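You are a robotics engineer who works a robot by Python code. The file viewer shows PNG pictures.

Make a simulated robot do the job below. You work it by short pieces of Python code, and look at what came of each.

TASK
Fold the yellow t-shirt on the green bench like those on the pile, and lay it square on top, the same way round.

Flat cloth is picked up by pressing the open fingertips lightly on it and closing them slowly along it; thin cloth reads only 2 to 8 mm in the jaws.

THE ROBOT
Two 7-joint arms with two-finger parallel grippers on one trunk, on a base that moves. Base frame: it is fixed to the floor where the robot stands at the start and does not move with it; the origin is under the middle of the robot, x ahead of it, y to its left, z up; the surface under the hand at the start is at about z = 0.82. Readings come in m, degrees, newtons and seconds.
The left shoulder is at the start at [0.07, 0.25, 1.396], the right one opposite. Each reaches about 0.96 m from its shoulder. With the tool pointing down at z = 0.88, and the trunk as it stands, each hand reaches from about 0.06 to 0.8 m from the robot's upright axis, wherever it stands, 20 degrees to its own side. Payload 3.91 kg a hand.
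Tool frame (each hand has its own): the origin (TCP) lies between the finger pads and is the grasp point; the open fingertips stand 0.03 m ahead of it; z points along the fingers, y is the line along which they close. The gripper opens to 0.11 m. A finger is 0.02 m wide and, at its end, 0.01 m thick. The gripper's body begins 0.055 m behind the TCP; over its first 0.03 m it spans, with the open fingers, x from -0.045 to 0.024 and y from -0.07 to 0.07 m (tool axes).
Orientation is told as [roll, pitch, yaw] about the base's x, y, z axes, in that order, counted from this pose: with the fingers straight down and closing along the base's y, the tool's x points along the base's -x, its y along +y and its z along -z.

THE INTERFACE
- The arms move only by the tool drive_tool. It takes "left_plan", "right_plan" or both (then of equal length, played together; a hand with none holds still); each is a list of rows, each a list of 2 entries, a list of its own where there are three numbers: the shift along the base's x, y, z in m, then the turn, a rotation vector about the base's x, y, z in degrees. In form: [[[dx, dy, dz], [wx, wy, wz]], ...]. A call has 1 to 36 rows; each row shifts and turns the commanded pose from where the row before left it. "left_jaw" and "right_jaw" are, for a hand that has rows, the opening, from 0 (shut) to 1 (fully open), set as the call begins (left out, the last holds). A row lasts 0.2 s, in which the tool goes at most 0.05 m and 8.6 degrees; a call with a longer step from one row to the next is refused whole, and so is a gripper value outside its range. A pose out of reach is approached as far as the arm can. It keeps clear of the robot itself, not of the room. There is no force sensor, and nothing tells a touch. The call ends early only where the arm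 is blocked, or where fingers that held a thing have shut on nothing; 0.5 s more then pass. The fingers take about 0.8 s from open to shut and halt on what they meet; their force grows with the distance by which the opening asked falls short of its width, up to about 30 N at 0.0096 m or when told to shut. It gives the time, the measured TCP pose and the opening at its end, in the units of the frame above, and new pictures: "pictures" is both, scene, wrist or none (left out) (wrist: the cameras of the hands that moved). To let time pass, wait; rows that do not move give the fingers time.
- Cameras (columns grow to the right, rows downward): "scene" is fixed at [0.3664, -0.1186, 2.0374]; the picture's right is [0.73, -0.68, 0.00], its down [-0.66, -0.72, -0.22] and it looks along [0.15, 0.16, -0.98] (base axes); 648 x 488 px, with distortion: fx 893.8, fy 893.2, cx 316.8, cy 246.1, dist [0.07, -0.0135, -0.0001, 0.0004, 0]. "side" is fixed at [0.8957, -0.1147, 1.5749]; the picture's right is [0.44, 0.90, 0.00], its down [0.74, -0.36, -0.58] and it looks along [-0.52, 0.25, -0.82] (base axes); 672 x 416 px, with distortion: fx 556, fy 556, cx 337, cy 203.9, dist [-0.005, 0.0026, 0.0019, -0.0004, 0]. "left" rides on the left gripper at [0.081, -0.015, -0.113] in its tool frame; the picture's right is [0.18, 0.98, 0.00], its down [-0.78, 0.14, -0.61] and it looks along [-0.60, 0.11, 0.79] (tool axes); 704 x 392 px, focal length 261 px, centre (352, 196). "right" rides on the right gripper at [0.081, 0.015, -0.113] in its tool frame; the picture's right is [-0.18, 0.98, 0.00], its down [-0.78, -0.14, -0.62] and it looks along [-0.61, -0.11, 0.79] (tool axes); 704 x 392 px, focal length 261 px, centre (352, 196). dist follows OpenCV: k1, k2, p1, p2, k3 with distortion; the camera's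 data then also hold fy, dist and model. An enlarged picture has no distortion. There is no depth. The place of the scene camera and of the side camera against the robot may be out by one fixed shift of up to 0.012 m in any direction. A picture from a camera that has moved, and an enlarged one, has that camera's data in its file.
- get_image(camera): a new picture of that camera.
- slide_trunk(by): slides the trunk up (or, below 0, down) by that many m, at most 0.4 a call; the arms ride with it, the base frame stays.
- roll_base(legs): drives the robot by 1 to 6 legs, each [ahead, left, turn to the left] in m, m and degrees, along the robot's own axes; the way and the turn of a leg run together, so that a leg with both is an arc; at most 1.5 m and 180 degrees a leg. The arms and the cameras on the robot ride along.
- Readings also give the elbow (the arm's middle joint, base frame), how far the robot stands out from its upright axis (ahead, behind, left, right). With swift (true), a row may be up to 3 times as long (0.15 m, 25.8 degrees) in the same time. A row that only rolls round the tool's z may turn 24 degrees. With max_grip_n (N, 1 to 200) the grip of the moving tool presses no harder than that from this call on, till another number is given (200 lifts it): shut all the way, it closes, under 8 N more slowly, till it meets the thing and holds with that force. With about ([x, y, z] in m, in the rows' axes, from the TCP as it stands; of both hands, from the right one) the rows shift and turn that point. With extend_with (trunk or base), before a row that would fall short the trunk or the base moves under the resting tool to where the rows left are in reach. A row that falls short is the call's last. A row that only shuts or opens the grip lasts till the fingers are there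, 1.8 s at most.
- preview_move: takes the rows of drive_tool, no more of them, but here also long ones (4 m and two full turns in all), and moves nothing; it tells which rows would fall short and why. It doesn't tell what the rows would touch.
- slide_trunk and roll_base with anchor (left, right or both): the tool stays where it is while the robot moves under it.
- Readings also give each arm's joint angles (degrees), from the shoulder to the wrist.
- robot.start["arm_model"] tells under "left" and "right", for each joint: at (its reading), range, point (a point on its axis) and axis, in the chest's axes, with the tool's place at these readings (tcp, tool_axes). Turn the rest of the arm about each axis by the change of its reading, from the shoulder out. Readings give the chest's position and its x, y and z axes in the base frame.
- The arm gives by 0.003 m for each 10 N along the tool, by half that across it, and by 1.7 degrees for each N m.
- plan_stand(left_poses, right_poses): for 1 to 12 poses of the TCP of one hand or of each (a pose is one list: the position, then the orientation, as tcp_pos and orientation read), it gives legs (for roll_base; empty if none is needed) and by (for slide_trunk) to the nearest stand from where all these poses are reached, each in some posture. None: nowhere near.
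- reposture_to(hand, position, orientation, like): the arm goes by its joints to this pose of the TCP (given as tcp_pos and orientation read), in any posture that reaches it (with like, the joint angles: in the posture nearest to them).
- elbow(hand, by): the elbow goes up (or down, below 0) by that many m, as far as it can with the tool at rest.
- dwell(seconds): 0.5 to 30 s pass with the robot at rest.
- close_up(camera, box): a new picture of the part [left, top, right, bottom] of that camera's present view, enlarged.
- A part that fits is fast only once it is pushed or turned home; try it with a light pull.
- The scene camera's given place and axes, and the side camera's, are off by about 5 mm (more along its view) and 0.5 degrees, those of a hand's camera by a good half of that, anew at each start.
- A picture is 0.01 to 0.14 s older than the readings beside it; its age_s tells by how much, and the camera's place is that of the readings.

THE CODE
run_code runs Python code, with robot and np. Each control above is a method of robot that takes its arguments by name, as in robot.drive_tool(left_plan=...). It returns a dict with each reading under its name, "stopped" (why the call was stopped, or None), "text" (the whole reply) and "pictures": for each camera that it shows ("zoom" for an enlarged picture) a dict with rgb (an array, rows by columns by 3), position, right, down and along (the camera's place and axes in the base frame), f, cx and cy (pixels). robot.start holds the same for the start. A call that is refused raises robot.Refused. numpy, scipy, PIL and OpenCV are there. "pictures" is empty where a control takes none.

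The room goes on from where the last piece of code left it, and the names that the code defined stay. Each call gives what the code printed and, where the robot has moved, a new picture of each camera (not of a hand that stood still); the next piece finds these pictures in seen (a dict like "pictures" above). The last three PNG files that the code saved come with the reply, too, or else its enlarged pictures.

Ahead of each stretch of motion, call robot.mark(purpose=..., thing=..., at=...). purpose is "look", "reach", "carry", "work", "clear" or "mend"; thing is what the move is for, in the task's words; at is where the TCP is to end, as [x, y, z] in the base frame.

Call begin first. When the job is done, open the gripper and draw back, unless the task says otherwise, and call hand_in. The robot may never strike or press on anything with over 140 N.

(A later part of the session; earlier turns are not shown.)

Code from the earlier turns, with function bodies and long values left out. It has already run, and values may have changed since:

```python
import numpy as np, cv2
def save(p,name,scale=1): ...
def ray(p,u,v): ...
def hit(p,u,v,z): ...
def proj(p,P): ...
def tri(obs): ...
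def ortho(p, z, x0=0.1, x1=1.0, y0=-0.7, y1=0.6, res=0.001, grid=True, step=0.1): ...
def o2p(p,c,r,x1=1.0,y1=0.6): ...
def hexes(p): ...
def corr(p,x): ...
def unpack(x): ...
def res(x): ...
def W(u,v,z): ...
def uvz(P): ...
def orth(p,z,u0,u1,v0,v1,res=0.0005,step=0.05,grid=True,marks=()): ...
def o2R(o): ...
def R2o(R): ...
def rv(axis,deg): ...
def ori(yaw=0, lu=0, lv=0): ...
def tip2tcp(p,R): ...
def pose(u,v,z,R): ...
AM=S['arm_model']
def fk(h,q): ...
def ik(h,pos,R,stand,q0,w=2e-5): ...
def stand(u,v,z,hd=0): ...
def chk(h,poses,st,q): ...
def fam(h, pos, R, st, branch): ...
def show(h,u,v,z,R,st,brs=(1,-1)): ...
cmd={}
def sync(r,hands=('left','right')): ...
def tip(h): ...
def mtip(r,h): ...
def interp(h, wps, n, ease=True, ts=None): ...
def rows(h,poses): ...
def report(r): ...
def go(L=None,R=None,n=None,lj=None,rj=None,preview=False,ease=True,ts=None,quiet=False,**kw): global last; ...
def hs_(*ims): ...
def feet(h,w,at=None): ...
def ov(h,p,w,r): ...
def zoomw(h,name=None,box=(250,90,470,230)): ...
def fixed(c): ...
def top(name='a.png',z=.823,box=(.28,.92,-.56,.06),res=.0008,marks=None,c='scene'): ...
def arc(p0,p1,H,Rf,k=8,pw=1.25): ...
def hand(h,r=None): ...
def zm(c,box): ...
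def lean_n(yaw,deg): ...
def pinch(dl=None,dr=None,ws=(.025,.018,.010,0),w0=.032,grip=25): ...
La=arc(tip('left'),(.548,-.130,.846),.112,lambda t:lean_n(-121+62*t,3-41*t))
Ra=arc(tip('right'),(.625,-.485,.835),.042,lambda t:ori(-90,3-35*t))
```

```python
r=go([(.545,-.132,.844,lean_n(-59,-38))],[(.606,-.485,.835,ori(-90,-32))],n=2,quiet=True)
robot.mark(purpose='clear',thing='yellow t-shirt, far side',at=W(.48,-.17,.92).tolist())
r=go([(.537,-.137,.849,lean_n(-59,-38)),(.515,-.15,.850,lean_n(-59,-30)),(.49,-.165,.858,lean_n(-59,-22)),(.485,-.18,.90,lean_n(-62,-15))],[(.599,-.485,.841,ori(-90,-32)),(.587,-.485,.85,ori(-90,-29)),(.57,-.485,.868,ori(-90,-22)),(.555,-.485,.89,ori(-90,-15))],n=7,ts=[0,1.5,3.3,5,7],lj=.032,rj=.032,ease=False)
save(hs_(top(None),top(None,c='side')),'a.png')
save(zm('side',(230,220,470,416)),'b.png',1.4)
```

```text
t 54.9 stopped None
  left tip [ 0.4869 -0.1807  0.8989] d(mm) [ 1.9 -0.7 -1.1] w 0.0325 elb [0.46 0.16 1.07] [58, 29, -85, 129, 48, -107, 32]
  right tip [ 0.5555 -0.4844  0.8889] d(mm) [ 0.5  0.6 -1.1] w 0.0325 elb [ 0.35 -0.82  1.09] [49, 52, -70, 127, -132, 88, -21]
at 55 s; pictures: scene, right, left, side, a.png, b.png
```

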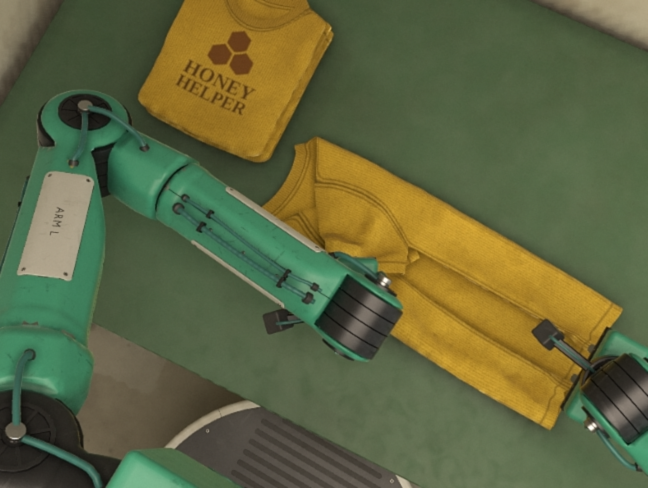

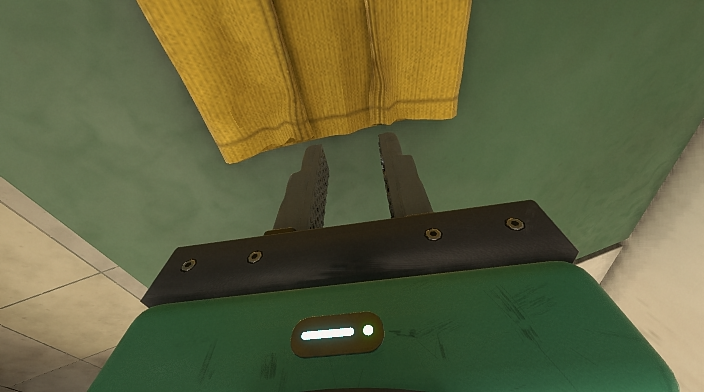

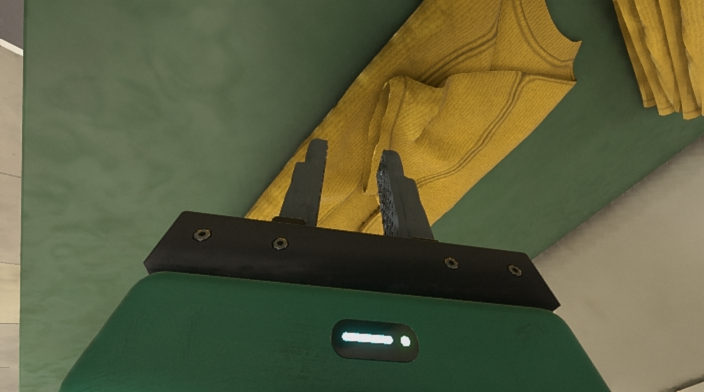

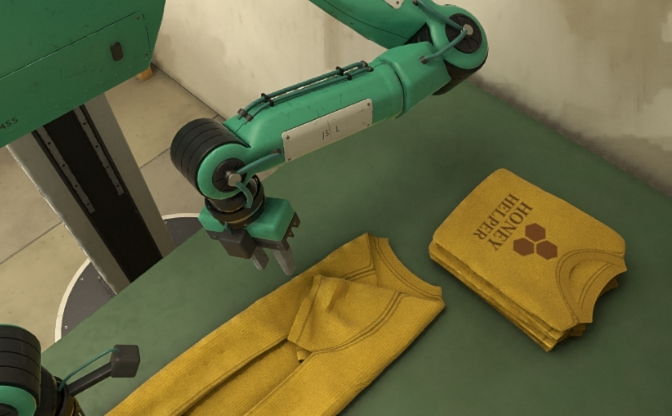

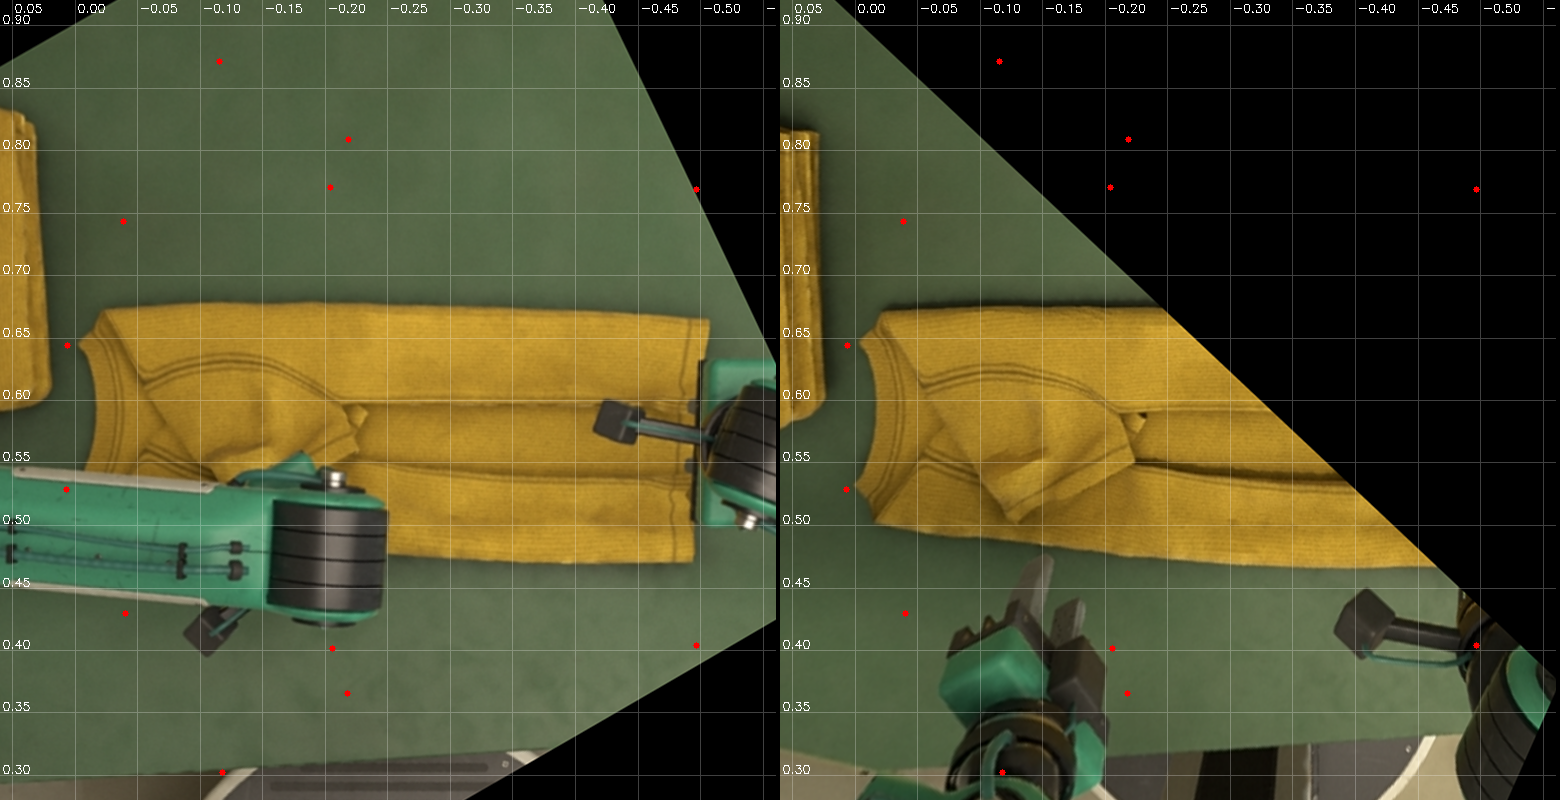

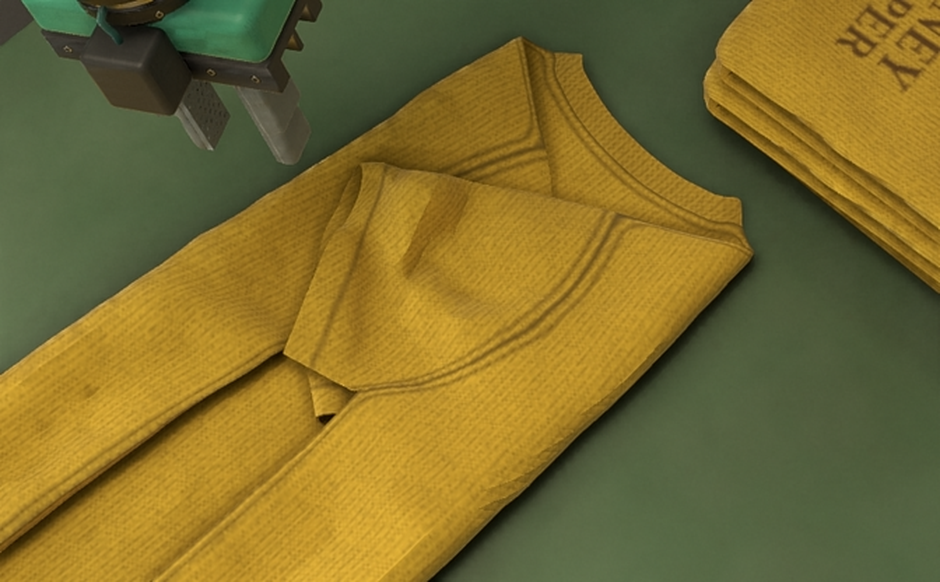

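```python
def swivel_sols(h,pos,R,st,n=24):
    # analytic elbow circle, then numeric polish
    cp,cR=st; sh=cp+cR@np.array(AM[h]['point'][1]); wr=np.asarray(pos)-0.19*R[:,2]
    d=np.linalg.norm(wr-sh); return d
def best(h,P,st,q3s=(-50,-80,-105)):
    u,v,z,R=P; pos=tip2tcp(W(u,v,z),R); d=swivel_sols(h,pos,R,st)
    if d>0.765: return None,d
    out=[]
    for q3 in q3s:
        q0=np.array([50,20,q3,80,60,-90,-60] if h=='left' else [50,20,q3,80,-120,90,40],float)
        q,e,Pp=ik(h,pos,R,st,q0,w=np.array([1,1,20,1,1,1,1])*2e-6)
        if e<0.001:
            rg=np.array(AM[h]['range']); out.append((float(np.minimum(q-rg[:,0],rg[:,1]-q).min()),q.round(0).astype(int).tolist(),uvz(Pp[3]).round(2).tolist()))
    return out,d
K=dict(C0=((.64,-.49,.822,ori(-180,8,-6)),(.496,-.482,.822,ori(-180,-18,-6))),
C2=((.66,-.06,.845,ori(-180,8,25)),(.515,-.06,.845,ori(-180,-18,25))),
G=((.66,-.03,.825,ori(-180,8,10)),(.515,-.03,.825,ori(-180,-18,10))),
H=((.60,.19,1.11,ori(-85,-15,8)),(.61,.045,1.11,ori(-85,-15,-18))),
E=((.785,.205,.89,ori(-85,12,8)),(.797,.06,.89,ori(-85,12,-18))))
def rep(st,names):
    for k in names:
        for h,P in zip(('left','right'),K[k]):
            o,d=best(h,P,st); print(' ',k,h,'d %.3f'%d,[(round(m),q,e) for m,q,e in o] if o else None)
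for a in [(.082,-.268,1.255,0),(.15,-.22,1.3,0),(.17,-.2,1.36,8)]:
    print(a); rep(stand(*a),['C0','C2','G'])
for a in [(.18,-.2,1.38,15),(.18,-.25,1.38,25)]:
    print(a); rep(stand(*a),['C2','G','H','E'])
```

```text
(0.082, -0.268, 1.255, 0)
  C0 left d 0.752 None
  C0 right d 0.361 [(14, [17, 51, -50, 130, -148, 82, 62], [0.24, -0.82, 1.01]), (14, [42, 58, -80, 130, -145, 72, 77], [0.3, -0.85, 1.09]), (14, [64, 58, -105, 130, -144, 65, 88], [0.35, -0.85, 1.15])]
  C2 left d 0.586 [(24, [43, 40, -50, 87, 81, -86, -148], [0.37, 0.22, 1.03]), (24, [62, 46, -80, 87, 97, -70, -148], [0.41, 0.26, 1.12]), (21, [78, 46, -105, 87, 110, -58, -151], [0.43, 0.25, 1.19])]
  C2 right d 0.662 None
  G left d 0.586 [(20, [43, 37, -50, 87, 67, -95, -144], [0.38, 0.21, 1.02]), (32, [61, 44, -80, 87, 83, -79, -140], [0.42, 0.24, 1.11]), (32, [78, 43, -105, 87, 96, -66, -140], [0.44, 0.24, 1.19])]
  G right d 0.645 [(1, [41, -21, -78, 73, -163, 107, 77], [0.39, -0.36, 0.98]), (2, [43, -21, -80, 73, -160, 106, 79], [0.4, -0.36, 0.99]), (2, [67, -21, -105, 73, -125, 91, 99], [0.48, -0.35, 1.11])]
(0.15, -0.22, 1.3, 0)
  C0 left d 0.756 None
  C0 right d 0.346 [(8, [3, 62, -50, 133, -156, 68, 65], [0.24, -0.82, 1.1]), (8, [29, 67, -80, 133, -156, 63, 79], [0.3, -0.83, 1.15]), (6, [51, 67, -105, 133, -158, 59, 88], [0.35, -0.83, 1.19])]
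  C2 left d 0.541 [(31, [34, 39, -50, 97, 74, -82, -141], [0.41, 0.27, 1.04]), (34, [54, 46, -80, 97, 88, -64, -138], [0.45, 0.3, 1.13]), (33, [72, 45, -105, 97, 99, -51, -139], [0.49, 0.3, 1.21])]
  C2 right d 0.611 [(1, [52, -17, -101, 81, -139, 114, 96], [0.51, -0.33, 1.07]), (1, [52, -17, -101, 81, -139, 114, 96], [0.51, -0.33, 1.07]), (4, [57, -18, -105, 81, -132, 111, 100], [0.53, -0.33, 1.09])]
  G left d 0.543 [(23, [34, 36, -50, 96, 60, -92, -137], [0.41, 0.25, 1.03]), (40, [54, 43, -80, 96, 75, -75, -130], [0.46, 0.29, 1.12]), (42, [72, 43, -105, 96, 86, -61, -127], [0.51, 0.29, 1.2])]
  G right d 0.595 [(1, [36, -13, -86, 85, -163, 108, 85], [0.44, -0.36, 0.99]), (1, [36, -13, -86, 85, -163, 108, 85], [0.44, -0.36, 0.99]), (8, [57, -15, -105, 85, -136, 97, 105], [0.53, -0.35, 1.09])]
(0.17, -0.2, 1.36, 8)
  C0 left d 0.806 None
  C0 right d 0.373 [(1, [-35, 51, -17, 128, -163, 60, 53], [0.18, -0.76, 1.14]), (1, [-35, 51, -17, 128, -163, 60, 53], [0.18, -0.76, 1.14]), (1, [-34, 51, -17, 128, -163, 60, 53], [0.19, -0.76, 1.14])]
  C2 left d 0.586 [(24, [31, 24, -50, 87, 64, -84, -148], [0.38, 0.23, 1.05]), (30, [50, 32, -80, 87, 82, -65, -142], [0.44, 0.29, 1.14]), (30, [66, 31, -105, 87, 96, -50, -142], [0.49, 0.29, 1.22])]
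  C2 right d 0.597 [(1, [44, -7, -98, 85, -148, 114, 99], [0.53, -0.33, 1.07]), (1, [44, -7, -98, 85, -148, 114, 99], [0.53, -0.33, 1.07]), (6, [51, -9, -105, 85, -138, 109, 105], [0.56, -0.32, 1.11])]
  G left d 0.589 [(22, [30, 21, -50, 86, 49, -93, -144], [0.38, 0.21, 1.04]), (38, [49, 29, -80, 86, 68, -75, -134], [0.45, 0.27, 1.13]), (42, [66, 29, -105, 86, 83, -60, -130], [0.5, 0.28, 1.21])]
  G right d 0.582 [(1, [34, -4, -88, 88, -163, 104, 93], [0.48, -0.36, 1.03]), (1, [34, -4, -88, 88, -163, 104, 93], [0.48, -0.36, 1.03]), (17, [50, -6, -105, 88, -143, 96, 109], [0.56, -0.34, 1.1])]
(0.18, -0.2, 1.38, 15)
  C2 left d 0.615 [(18, [31, 15, -50, 80, 58, -86, -154], [0.36, 0.2, 1.05]), (25, [49, 23, -80, 80, 79, -68, -147], [0.42, 0.26, 1.14]), (26, [65, 22, -105, 80, 97, -52, -146], [0.47, 0.28, 1.22])]
  C2 right d 0.587 [(1, [41, -2, -96, 87, -149, 114, 103], [0.55, -0.32, 1.08]), (1, [41, -2, -96, 87, -149, 114, 103], [0.55, -0.32, 1.08]), (6, [49, -4, -105, 87, -137, 109, 111], [0.59, -0.3, 1.12])]
  G left d 0.618 [(23, [32, 13, -53, 79, 45, -92, -149], [0.37, 0.19, 1.05]), (33, [48, 20, -80, 79, 66, -77, -139], [0.42, 0.25, 1.13]), (38, [64, 20, -105, 79, 82, -61, -134], [0.48, 0.26, 1.21])]
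  G right d 0.572 [(1, [33, 1, -87, 90, -163, 104, 99], [0.52, -0.36, 1.04]), (1, [33, 1, -87, 90, -163, 104, 99], [0.52, -0.36, 1.04]), (19, [49, 0, -105, 90, -144, 96, 114], [0.59, -0.33, 1.11])]
  H left d 0.404 [(21, [48, 61, -50, 123, 72, -85, -46], [0.25, 0.43, 1.25]), (21, [73, 66, -80, 123, 77, -72, -42], [0.25, 0.45, 1.33]), (21, [94, 66, -105, 123, 80, -63, -40], [0.26, 0.45, 1.39])]
  H right d 0.478 [(2, [37, -6, -52, 109, -160, 113, -13], [0.54, -0.3, 1.07]), (23, [68, 8, -80, 109, -130, 92, 17], [0.67, -0.36, 1.23]), (30, [94, 7, -105, 109, -114, 68, 32], [0.7, -0.35, 1.41])]
  E left d 0.731 [(21, [54, 16, -50, 43, 56, -94, -84], [0.47, 0.24, 1.17]), (31, [64, 20, -80, 43, 82, -84, -80], [0.48, 0.26, 1.22]), (40, [73, 20, -105, 43, 104, -75, -80], [0.5, 0.27, 1.26])]
  E right d 0.737 [(16, [52, -7, -50, 40, -125, 79, -50], [0.6, -0.28, 1.15]), (21, [62, -2, -80, 40, -95, 68, -45], [0.64, -0.3, 1.2]), (20, [70, -3, -105, 40, -70, 59, -47], [0.66, -0.29, 1.24])]
(0.18, -0.25, 1.38, 25)
  C2 left d 0.653 [(9, [36, 8, -54, 70, 59, -88, -163], [0.34, 0.15, 1.07]), (15, [51, 14, -80, 70, 81, -73, -157], [0.38, 0.21, 1.14]), (14, [65, 14, -105, 70, 102, -57, -158], [0.42, 0.22, 1.21])]
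  C2 right d 0.599 [(1, [42, 0, -92, 84, -145, 114, 108], [0.58, -0.31, 1.08]), (1, [42, 0, -92, 84, -145, 114, 108], [0.58, -0.31, 1.08]), (9, [53, -2, -105, 84, -130, 106, 117], [0.62, -0.29, 1.14])]
  G left d 0.654 [(13, [36, 6, -54, 70, 44, -93, -159], [0.34, 0.13, 1.06]), (23, [51, 12, -83, 70, 68, -78, -149], [0.39, 0.2, 1.14]), (26, [65, 12, -105, 70, 86, -64, -146], [0.43, 0.21, 1.21])]
  G right d 0.583 [(1, [32, 2, -82, 88, -163, 105, 102], [0.54, -0.35, 1.04]), (1, [32, 2, -82, 88, -163, 105, 102], [0.54, -0.35, 1.04]), (21, [52, 1, -105, 88, -139, 94, 121], [0.62, -0.31, 1.13])]
  H left d 0.467 [(25, [52, 48, -50, 111, 70, -90, -58], [0.22, 0.36, 1.22]), (33, [74, 55, -80, 111, 80, -74, -53], [0.21, 0.39, 1.32]), (33, [94, 55, -105, 111, 87, -62, -52], [0.22, 0.39, 1.39])]
  H right d 0.482 [(6, [47, 3, -58, 109, -150, 109, 3], [0.62, -0.33, 1.12]), (23, [69, 12, -80, 109, -129, 92, 23], [0.71, -0.35, 1.25]), (34, [94, 11, -105, 109, -114, 70, 37], [0.73, -0.33, 1.41])]
  E left d 0.786 None
  E right d 0.725 [(24, [51, 1, -50, 46, -122, 77, -43], [0.63, -0.31, 1.14]), (29, [62, 6, -80, 46, -94, 65, -39], [0.68, -0.32, 1.2]), (29, [71, 6, -105, 46, -70, 55, -40], [0.7, -0.31, 1.25])]
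at 55 s; pictures: none, as the robot has not moved
```

```python
def prev(L,R,n=34):
    ps={h:interp(h,w,n,False,np.arange(len(w)+1)) for h,w in(('left',L),('right',R))}
    return robot.preview_move(**{h+'_plan':rows(h,ps[h]) for h in ps})['text']
def foldC(yF,yN,luF,luN,lvEndF,lvEndN,farhand):
    F=[(.64,-.49,.822,ori(yF,luF,-5)),(.645,-.39,.96,ori(yF,luF,5)),(.65,-.27,1.01,ori(yF,luF,lvEndF*.5)),(.655,-.15,.96,ori(yF,luF,lvEndF)),(.66,-.05,.845,ori(yF,luF,lvEndF))]
    N=[(.496,-.482,.822,ori(yN,luN,-5)),(.5,-.39,.96,ori(yN,luN,0)),(.505,-.27,1.01,ori(yN,luN,lvEndN*.5)),(.51,-.15,.96,ori(yN,luN,lvEndN)),(.515,-.05,.845,ori(yN,luN,lvEndN))]
    if farhand=='left':
        L=[(.64,-.33,.92,ori((yF-62)/2,0,0))]+F; R=[(.5,-.5,.89,ori((yN-90)/2,luN,0))]+N
    else:
        L=[(.48,-.3,.92,ori((yN-62)/2,luN,0))]+N; R=[(.64,-.5,.89,ori((yF-90)/2,0,0))]+F
    return prev(L,R,36)
print('a ',foldC(-180,0,4,-10,20,5,'left'))
print("a'",foldC(-180,-180,0,-25,20,0,'left'))
print('b ',foldC(-180,0,4,-10,5,20,'right'))
```

```text
a  every row is in reach
a' every row is in reach
b  every row is in reach
at 55 s; pictures: scene, side
```

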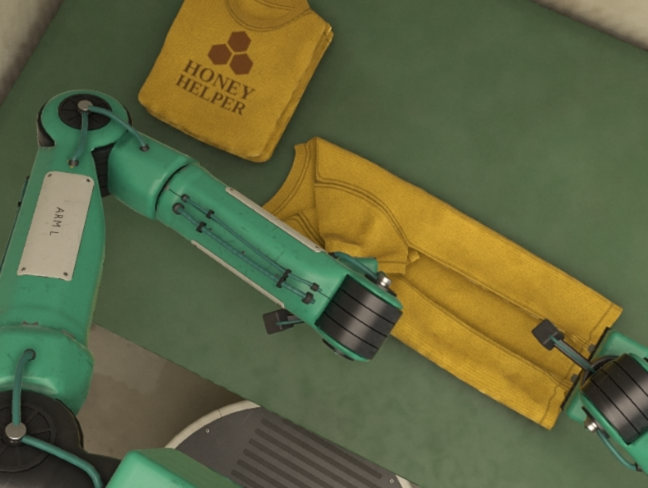

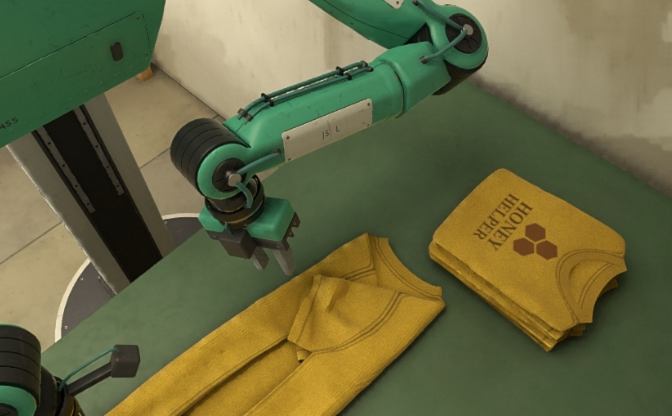

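```python
for luF,luN,eF,eN in [(0,0,0,0),(0,-10,0,0),(4,-15,15,5),(5,-20,20,10),(5,-20,20,20),(8,-18,25,15)]:
    print(luF,luN,eF,eN,foldC(-180,-180,luF,luN,eF,eN,'left')[:420]); print()
```

```text
0 0 0 0 every row is in reach

0 -10 0 0 every row is in reach

4 -15 15 5 every row is in reach

5 -20 20 10 every row is in reach

5 -20 20 20 right hand would fall short: row 36 (row 36: the arm would meet the robot's body; short by 0.019 m and 0.0 degrees; the last pose is in reach with the trunk moved by -0.25 m; with extend_with the robot looks for a place from which the rows are in reach)

8 -18 25 15 left hand would fall short: row 12 (row 12: the arm would meet the robot's body; short by 0.004 m and 4.0 degrees; another posture of the arm reaches the last pose; with extend_with the robot looks for a place from which the rows are in reach)
at 55 s; pictures: scene, side
```

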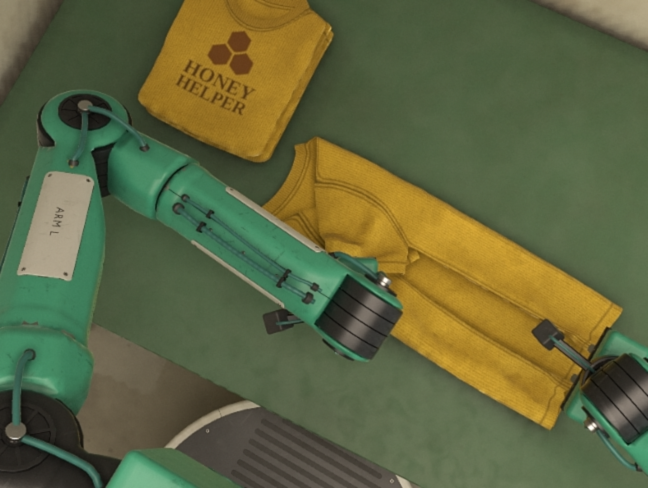

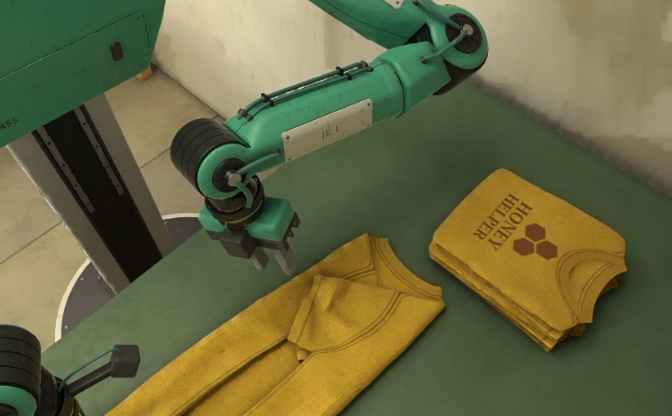

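```python
def handpts(h,p,R):
    t=p+0.03*R[:,2]; out=[]; sg=-1 if h=='left' else 1
    def box(x,y,s):
        for a in np.linspace(*x,4):
            for b in np.linspace(*y,6):
                for c in np.linspace(*s,4): out.append(t+a*R[:,0]+b*R[:,1]-c*R[:,2])
    box((-.01,.01),(-.03,.03),(0,.085)); box((-.028,.026),(-.07,.07),(.085,.14)); box((-.062,-.02),(-.025,.025),(.09,.16))
    box((.065,.107),(sg*.015-.022,sg*.015+.022),(.133,.18)); box((-.045,.045),(-.045,.045),(.14,.18)); box((-.055,.055),(-.055,.055),(.18,.27))
    return np.array(out)
from scipy.spatial import cKDTree
def gap(L,R,n=20,ts=None,ease=True):
    a=interp('left',L,n,ease,ts); b=interp('right',R,n,ease,ts); g=[]; lo=[]
    for x,y in zip(a,b):
        A=handpts('left',*x); B=handpts('right',*y); g.append(cKDTree(A).query(B)[0].min())
    return np.round(g,3)
Lw=[(.60,-.27,.915,ori(-110,-5)),(.645,-.41,.895,ori(-160,3,-2)),(.64,-.49,.85,ori(-180,4,-4))]
Rw=[(.51,-.485,.885,ori(-135,-19,-2)),(.495,-.482,.865,ori(-172,-20,-4)),(.496,-.4805,.85,ori(-180,-20,-4))]
print(gap(Lw,Rw,ts=[0,1,2,3]))
robot.mark(purpose='reach',thing='yellow t-shirt, both hem corners',at=W(.64,-.49,.85).tolist())
r=go(Lw,Rw,ts=[0,1,2,3],lj=.036,rj=.036,pictures='wrist')
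f=feet('left',.036)+feet('right',.036)
save(hs_(orth(hand('left'),.827,.55,.72,-.55,-.42,res=.0003,marks=f,step=.02),orth(hand('right'),.827,.42,.59,-.55,-.42,res=.0003,marks=f,step=.02)),'a.png')
```

```text
[0.116 0.11  0.105 0.099 0.096 0.093 0.09  0.085 0.076 0.068 0.062 0.058 0.053 0.048 0.044 0.042 0.041 0.041 0.04  0.038]
t 60.7 stopped None
  left tip [ 0.6406 -0.4908  0.8497] d(mm) [ 0.6 -0.8 -0.3] w 0.0355 elb [ 0.5  -0.17  1.13] [70, -19, -91, 47, 75, -87, -112]
  right tip [ 0.4969 -0.48    0.8488] d(mm) [ 0.9  0.5 -1.2] w 0.0365 elb [ 0.26 -0.82  1.02] [23, 52, -55, 135, -149, 86, 66]
at 61 s; pictures: scene, right, left, side, a.png
```

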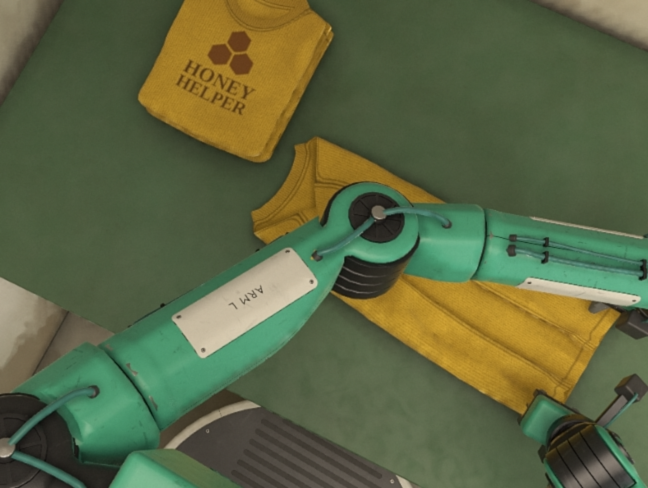

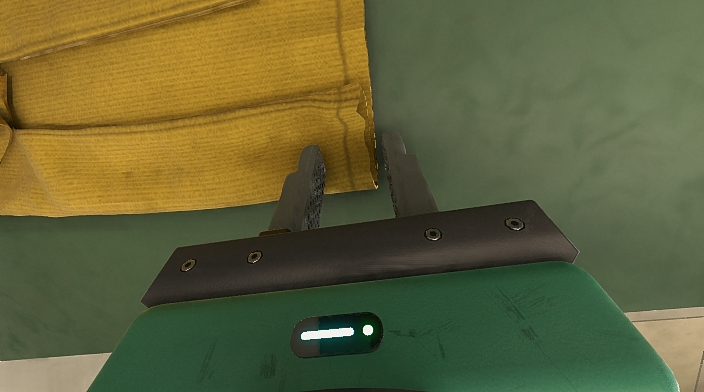

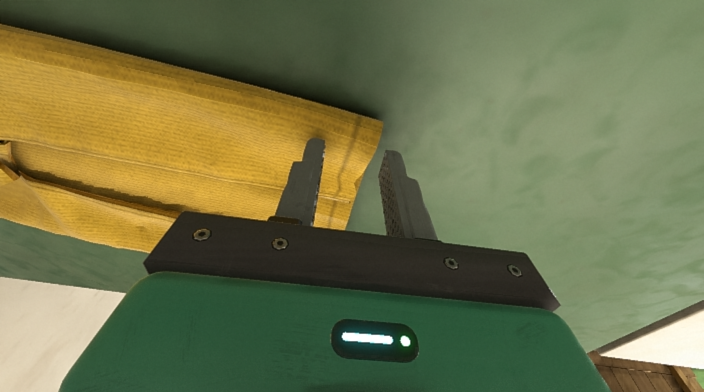

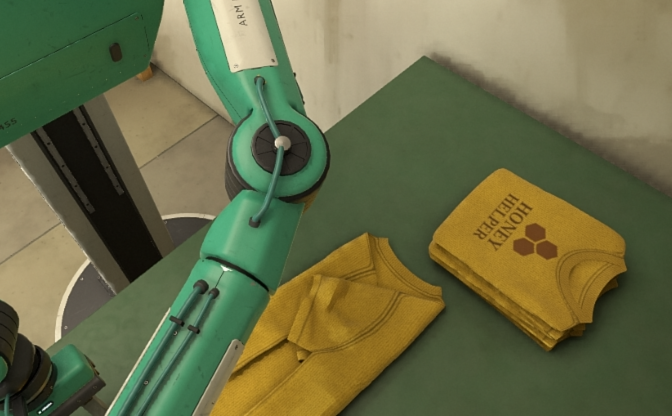

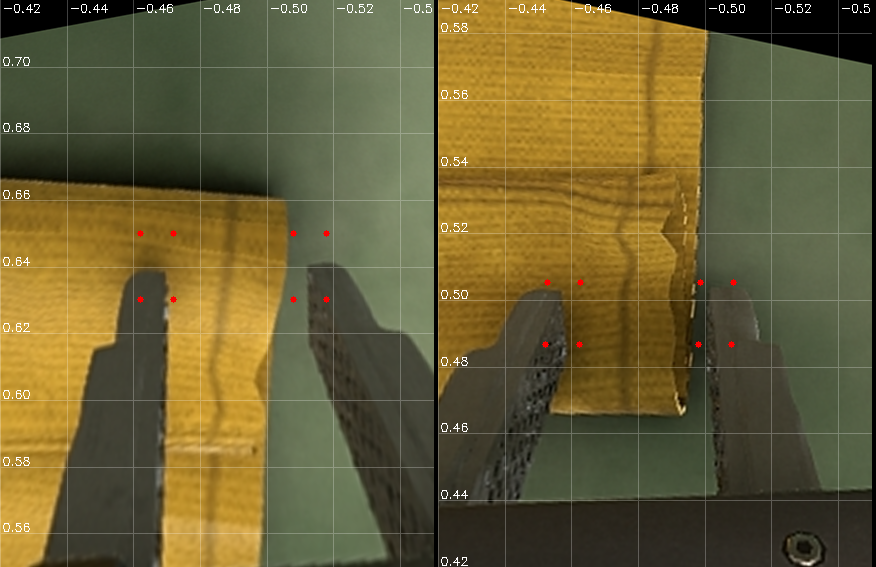

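```python
r=go([(.638,-.4895,.8238,ori(-180,4,-4))],[(.495,-.4805,.826,ori(-180,-20,-4))],n=3,pictures='wrist')
save(hs_(zoomw('left'),zoomw('right')),'a.png')
```

```text
t 61.8 stopped None
  left tip [ 0.6393 -0.4902  0.8267] d(mm) [ 1.3 -0.7  2.9] w 0.0357 elb [ 0.5  -0.18  1.12] [69, -20, -94, 45, 76, -84, -113]
  right tip [ 0.4955 -0.4799  0.8272] d(mm) [0.5 0.6 1.2] w 0.0363 elb [ 0.25 -0.82  1.02] [21, 52, -56, 132, -152, 83, 66]
at 62 s; pictures: scene, right, left, side, a.png
```

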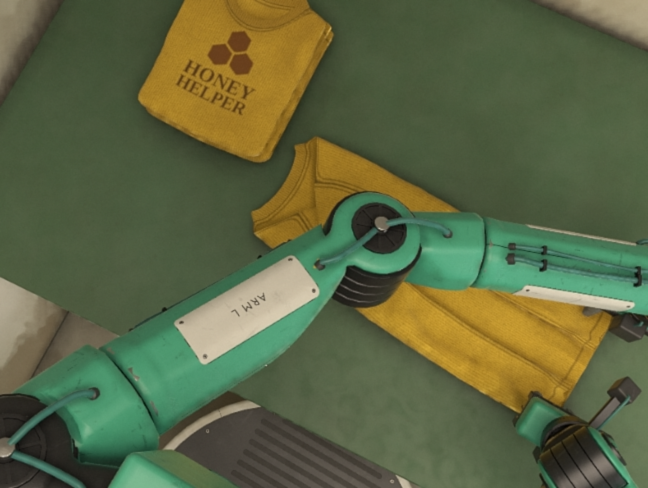

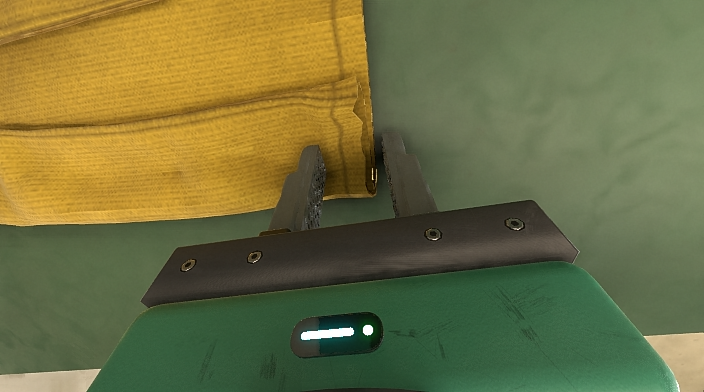

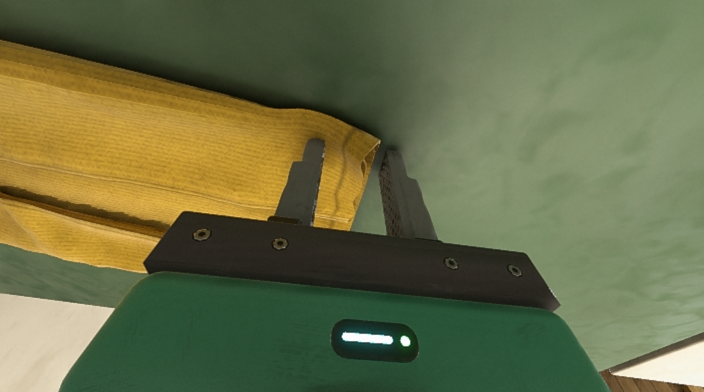

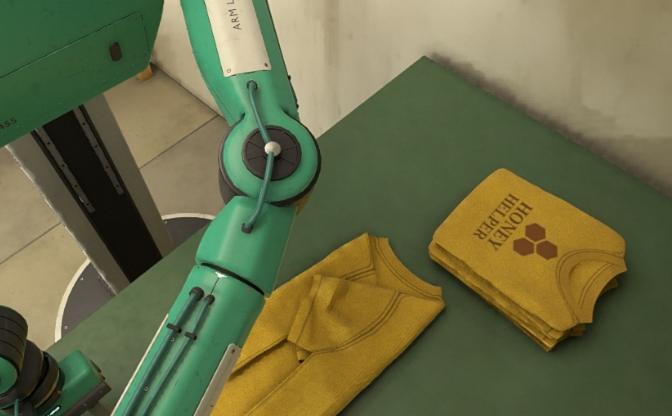

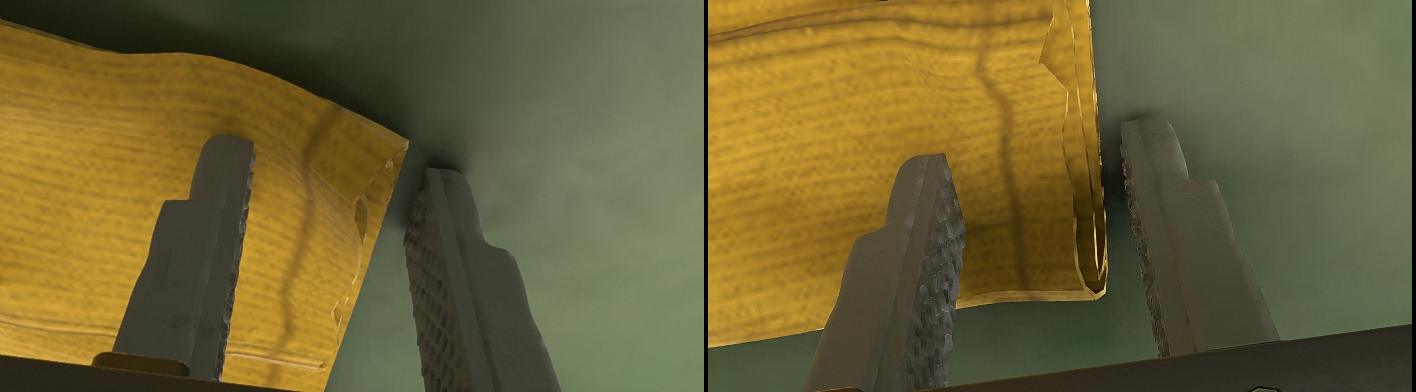

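```python
robot.mark(purpose='work',thing='yellow t-shirt, pinch both hem corners',at=W(.64,-.478,.855).tolist())
r=pinch((0,.012,.0005),(0,.012,0),ws=(.028,.020,.012,0),w0=.036)
save(hs_(zoomw('left'),zoomw('right')),'a.png')
tl,tr=tip('left'),tip('right')
def arcv(p0,p1,H,Rf,k=8): return arc(p0,p1,H,Rf,k)
La=arc(tl,(.657,-.039,.848),.168,lambda t:ori(-180,4+t,-4+24*t)); Ra=arc(tr,(.514,-.035,.850),.168,lambda t:ori(-180,-20,-4+14*t))
print(gap(La,Ra,ts=np.arange(9))); go(La,Ra,n=24,ts=np.arange(9),preview=True)
```

```text
62.6 0.028 [(0.0275, 2.8), (0.0282, 1.3)]
63.3 0.02 [(0.0197, 3.3), (0.0202, 1.5)]
64.2 0.012 [(0.0123, 3.4), (0.0123, 1.8)]
65.1 0 [(0.0042, 3.8), (0.0042, 1.9)]
[0.037 0.037 0.038 0.038 0.038 0.038 0.038 0.038 0.039 0.039 0.039 0.039 0.039 0.04  0.04  0.04  0.04  0.04  0.04  0.04 ]
24 rows: every row is in reach
at 65 s; pictures: scene, right, left, side, a.png
```

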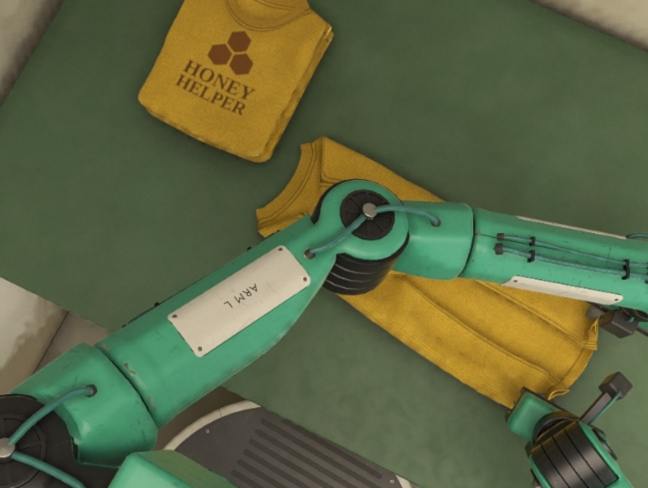

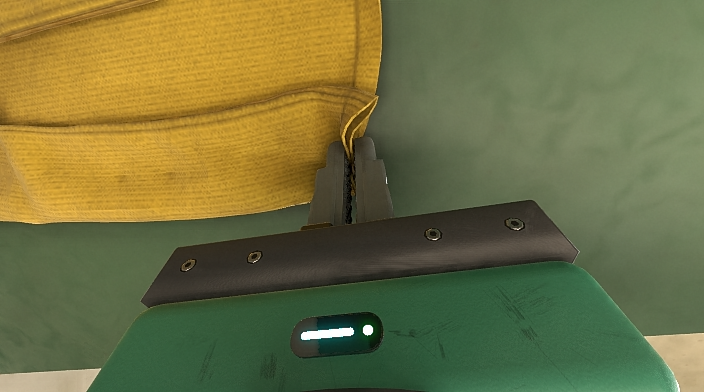

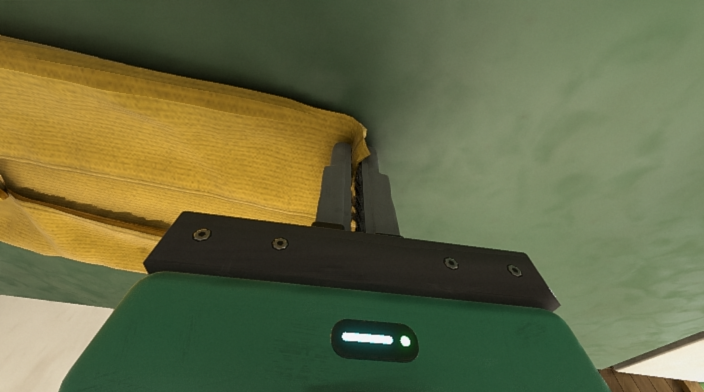

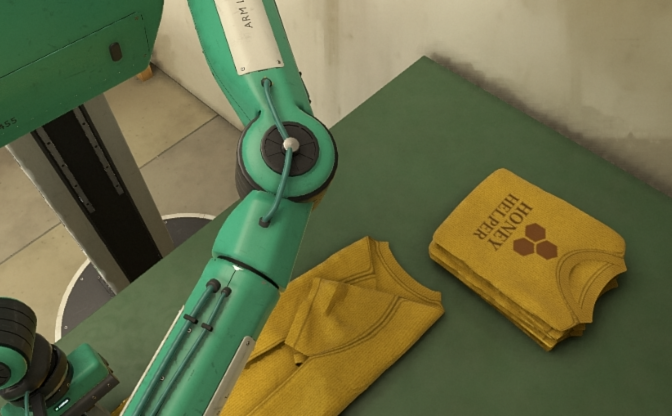

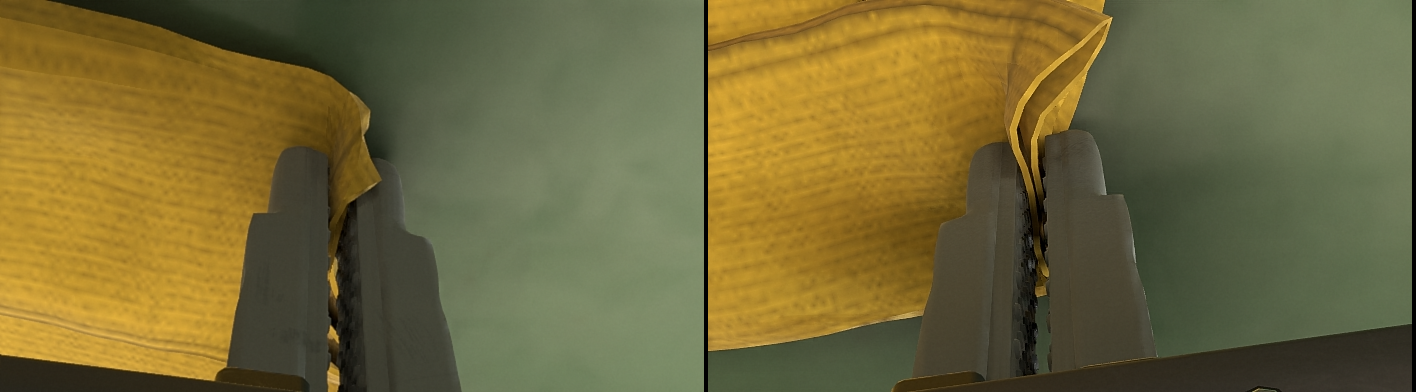

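```python
La=arc(tl,(.658,-.048,.848),.168,lambda t:ori(-180,4+t,-4+24*t)); Ra=arc(tr,(.515,-.044,.850),.168,lambda t:ori(-180,-20,-4+14*t))
robot.mark(purpose='work',thing='yellow t-shirt, fold hem up to the shoulders',at=tip2tcp(W(*La[-1][:3]),La[-1][3]).tolist())
r=go(La,Ra,n=24,ts=np.arange(9),pictures='wrist')
save(hs_(top(None,z=.83,box=(.42,.76,-.36,.08),res=.0006,marks=()),top(None,z=.83,c='side',box=(.42,.76,-.36,.08),res=.0006,marks=())),'a.png')
```

```text
t 71.1 stopped None
  left tip [ 0.6587 -0.0487  0.8475] d(mm) [ 0.7 -0.7 -0.5] w 0.0038 elb [0.4  0.27 1.12] [59, 48, -76, 93, 88, -72, -141]
  right tip [ 0.5161 -0.0419  0.8484] d(mm) [ 1.1  2.1 -1.6] w 0.004 elb [ 0.5  -0.36  1.14] [72, -20, -106, 79, -123, 92, 103]
at 72 s; pictures: scene, right, left, side, a.png
```

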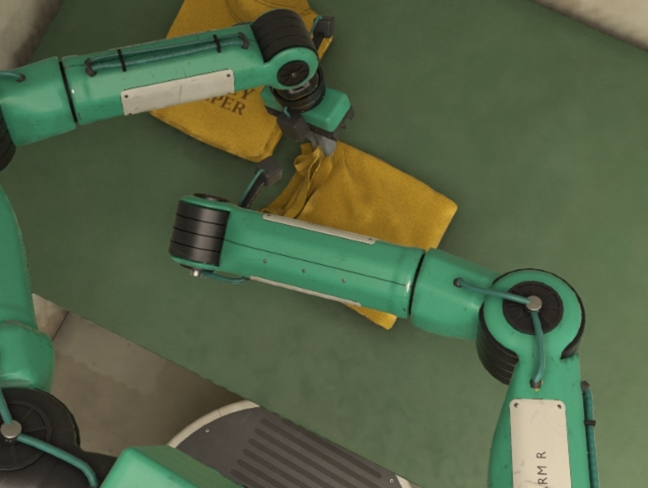

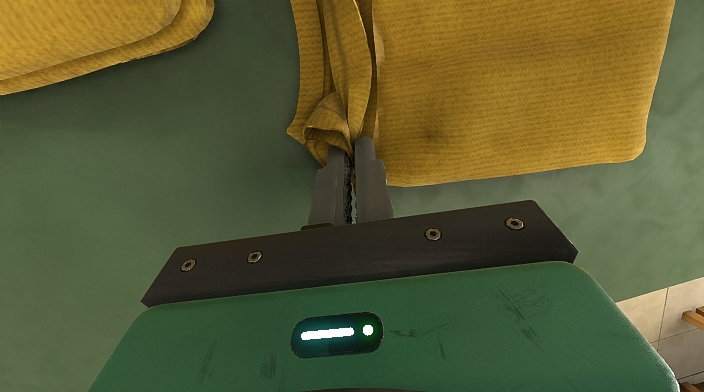

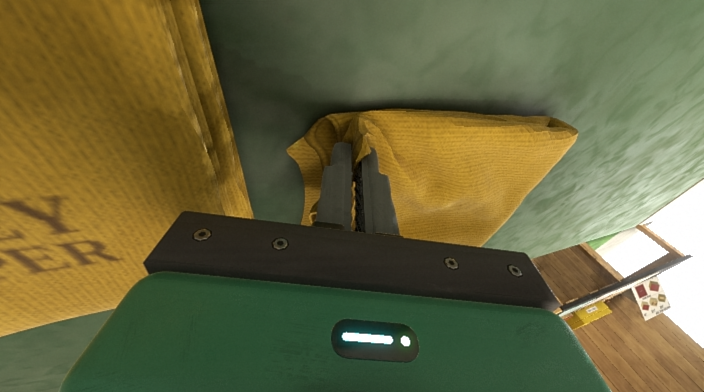

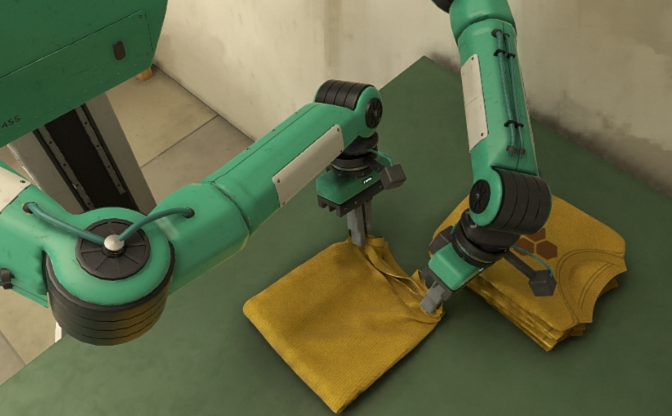

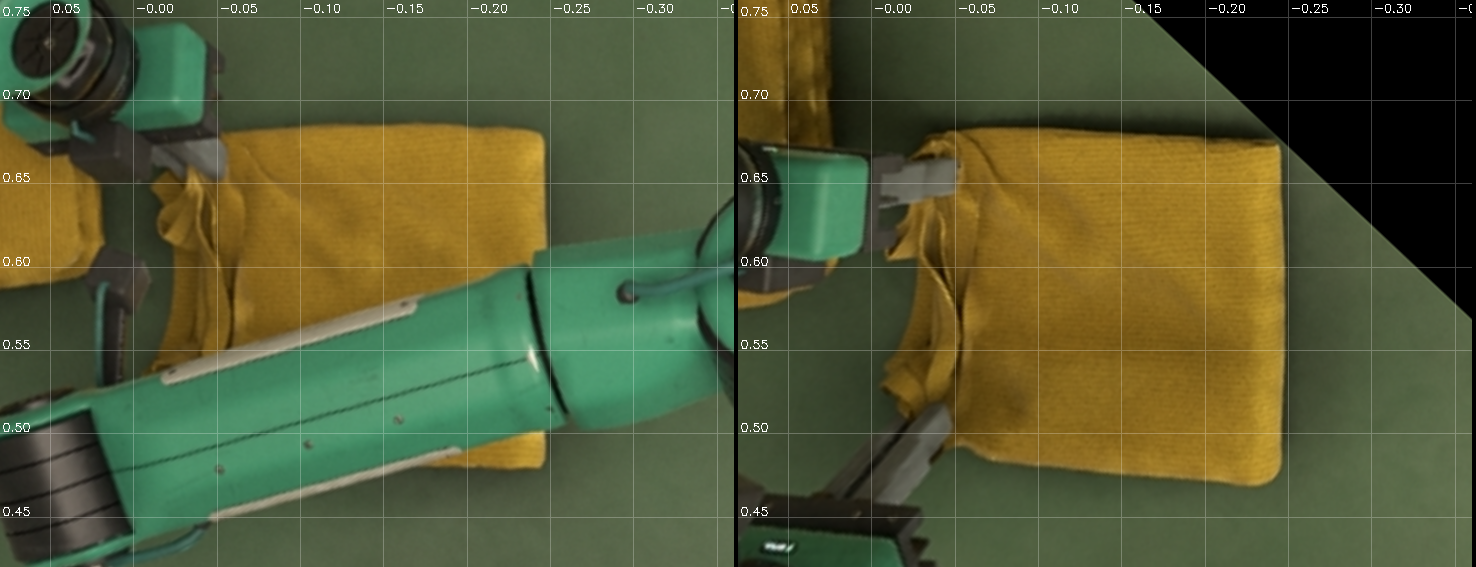

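```python
save(zm('side',(320,200,480,350)),'a.png',1.5)
save(hs_(zoomw('left',box=(260,90,460,230)),zoomw('right',box=(260,20,460,200))),'b.png')
save(zm('scene',(250,120,370,230)),'c.png',1.3)
```

```text
at 72 s; pictures: a.png, b.png, c.png
```

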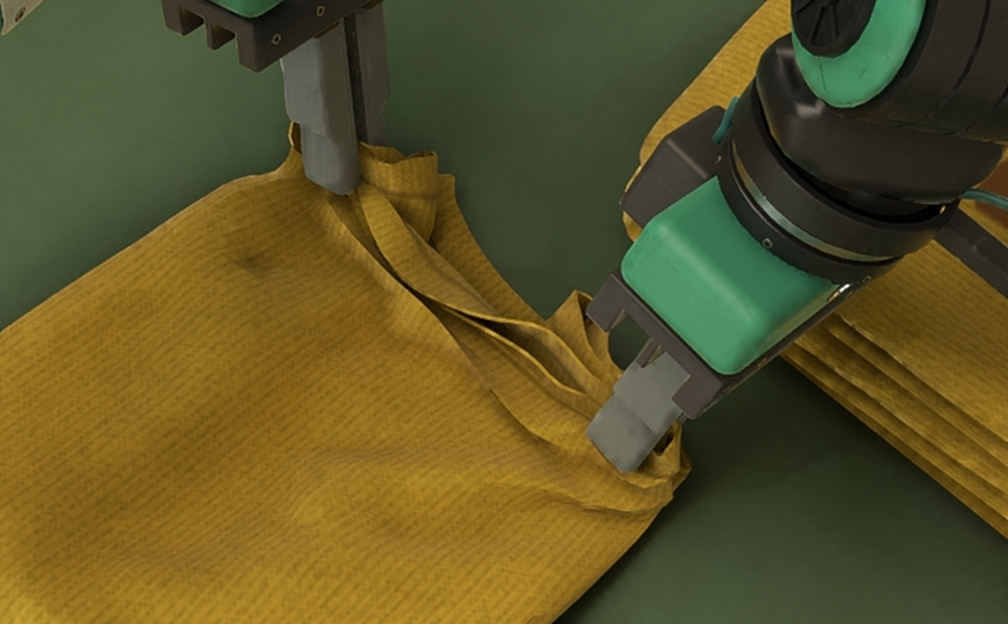

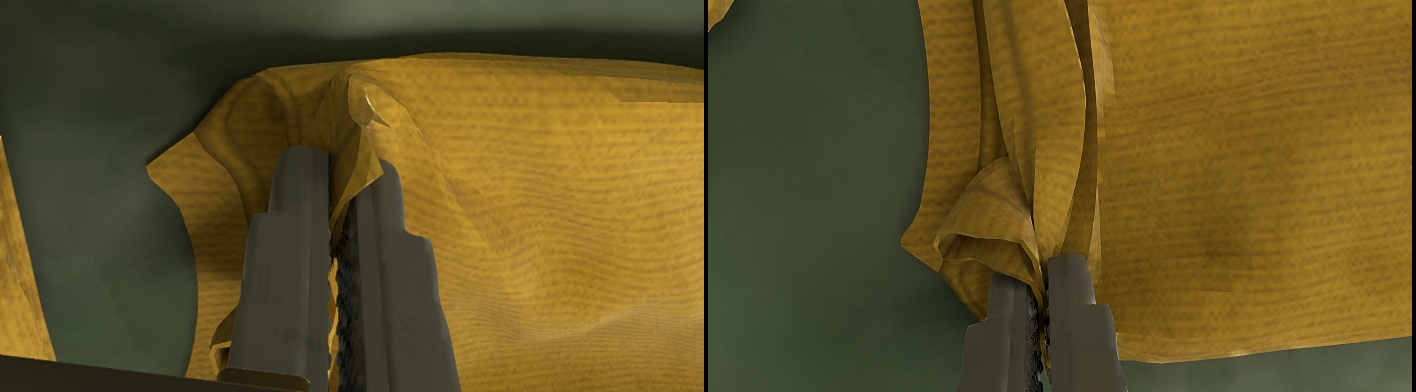

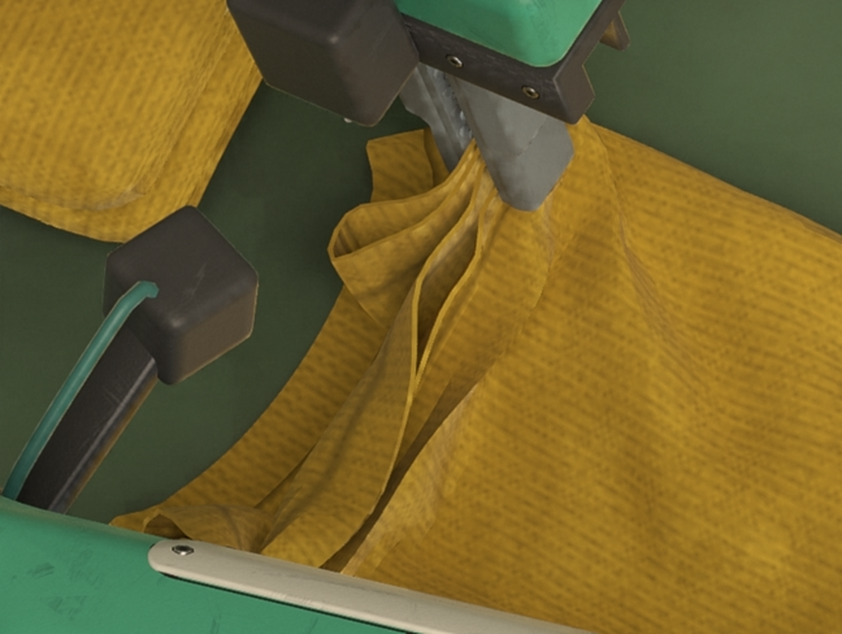

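```python
r=go([(.658,-.055,.849,ori(-180,5,22))],[(.515,-.052,.851,ori(-180,-20,12))],n=2,quiet=True)
robot.mark(purpose='clear',thing='yellow t-shirt, hem',at=W(.658,-.03,.93).tolist())
Lw=[(.658,-.050,.852,ori(-180,5,22)),(.658,-.033,.853,ori(-180,5,16)),(.658,-.014,.860,ori(-180,5,8)),(.658,-.012,.885,ori(-180,5,4)),(.658,-.05,.915,ori(-180,5,2))]
Rw=[(.515,-.047,.854,ori(-180,-20,12)),(.515,-.031,.855,ori(-180,-20,6)),(.515,-.012,.861,ori(-180,-20,-2)),(.515,-.008,.885,ori(-180,-20,-4)),(.512,-.05,.915,ori(-180,-20,-2))]
r=go(Lw,Rw,n=8,ts=[0,2,3.5,5,6.5,8],lj=.022,rj=.022,ease=False,pictures='wrist')
save(zm('side',(230,200,480,416)),'a.png',1.5)
save(hs_(top(None,z=.83,box=(.42,.76,-.36,.08),res=.0006,marks=()),top(None,z=.83,c='side',box=(.42,.76,-.36,.08),res=.0006,marks=())),'b.png')
```

```text
t 76.2 stopped None
  left tip [ 0.6592 -0.0525  0.9138] d(mm) [ 1.2 -2.5 -1.2] w 0.0218 elb [0.44 0.24 1.15] [70, 43, -80, 98, 80, -89, -126]
  right tip [ 0.5129 -0.0508  0.9135] d(mm) [ 0.9 -0.8 -1.5] w 0.0219 elb [ 0.53 -0.42  1.16] [76, -12, -99, 94, -124, 90, 109]
at 76 s; pictures: scene, right, left, side, a.png, b.png
```

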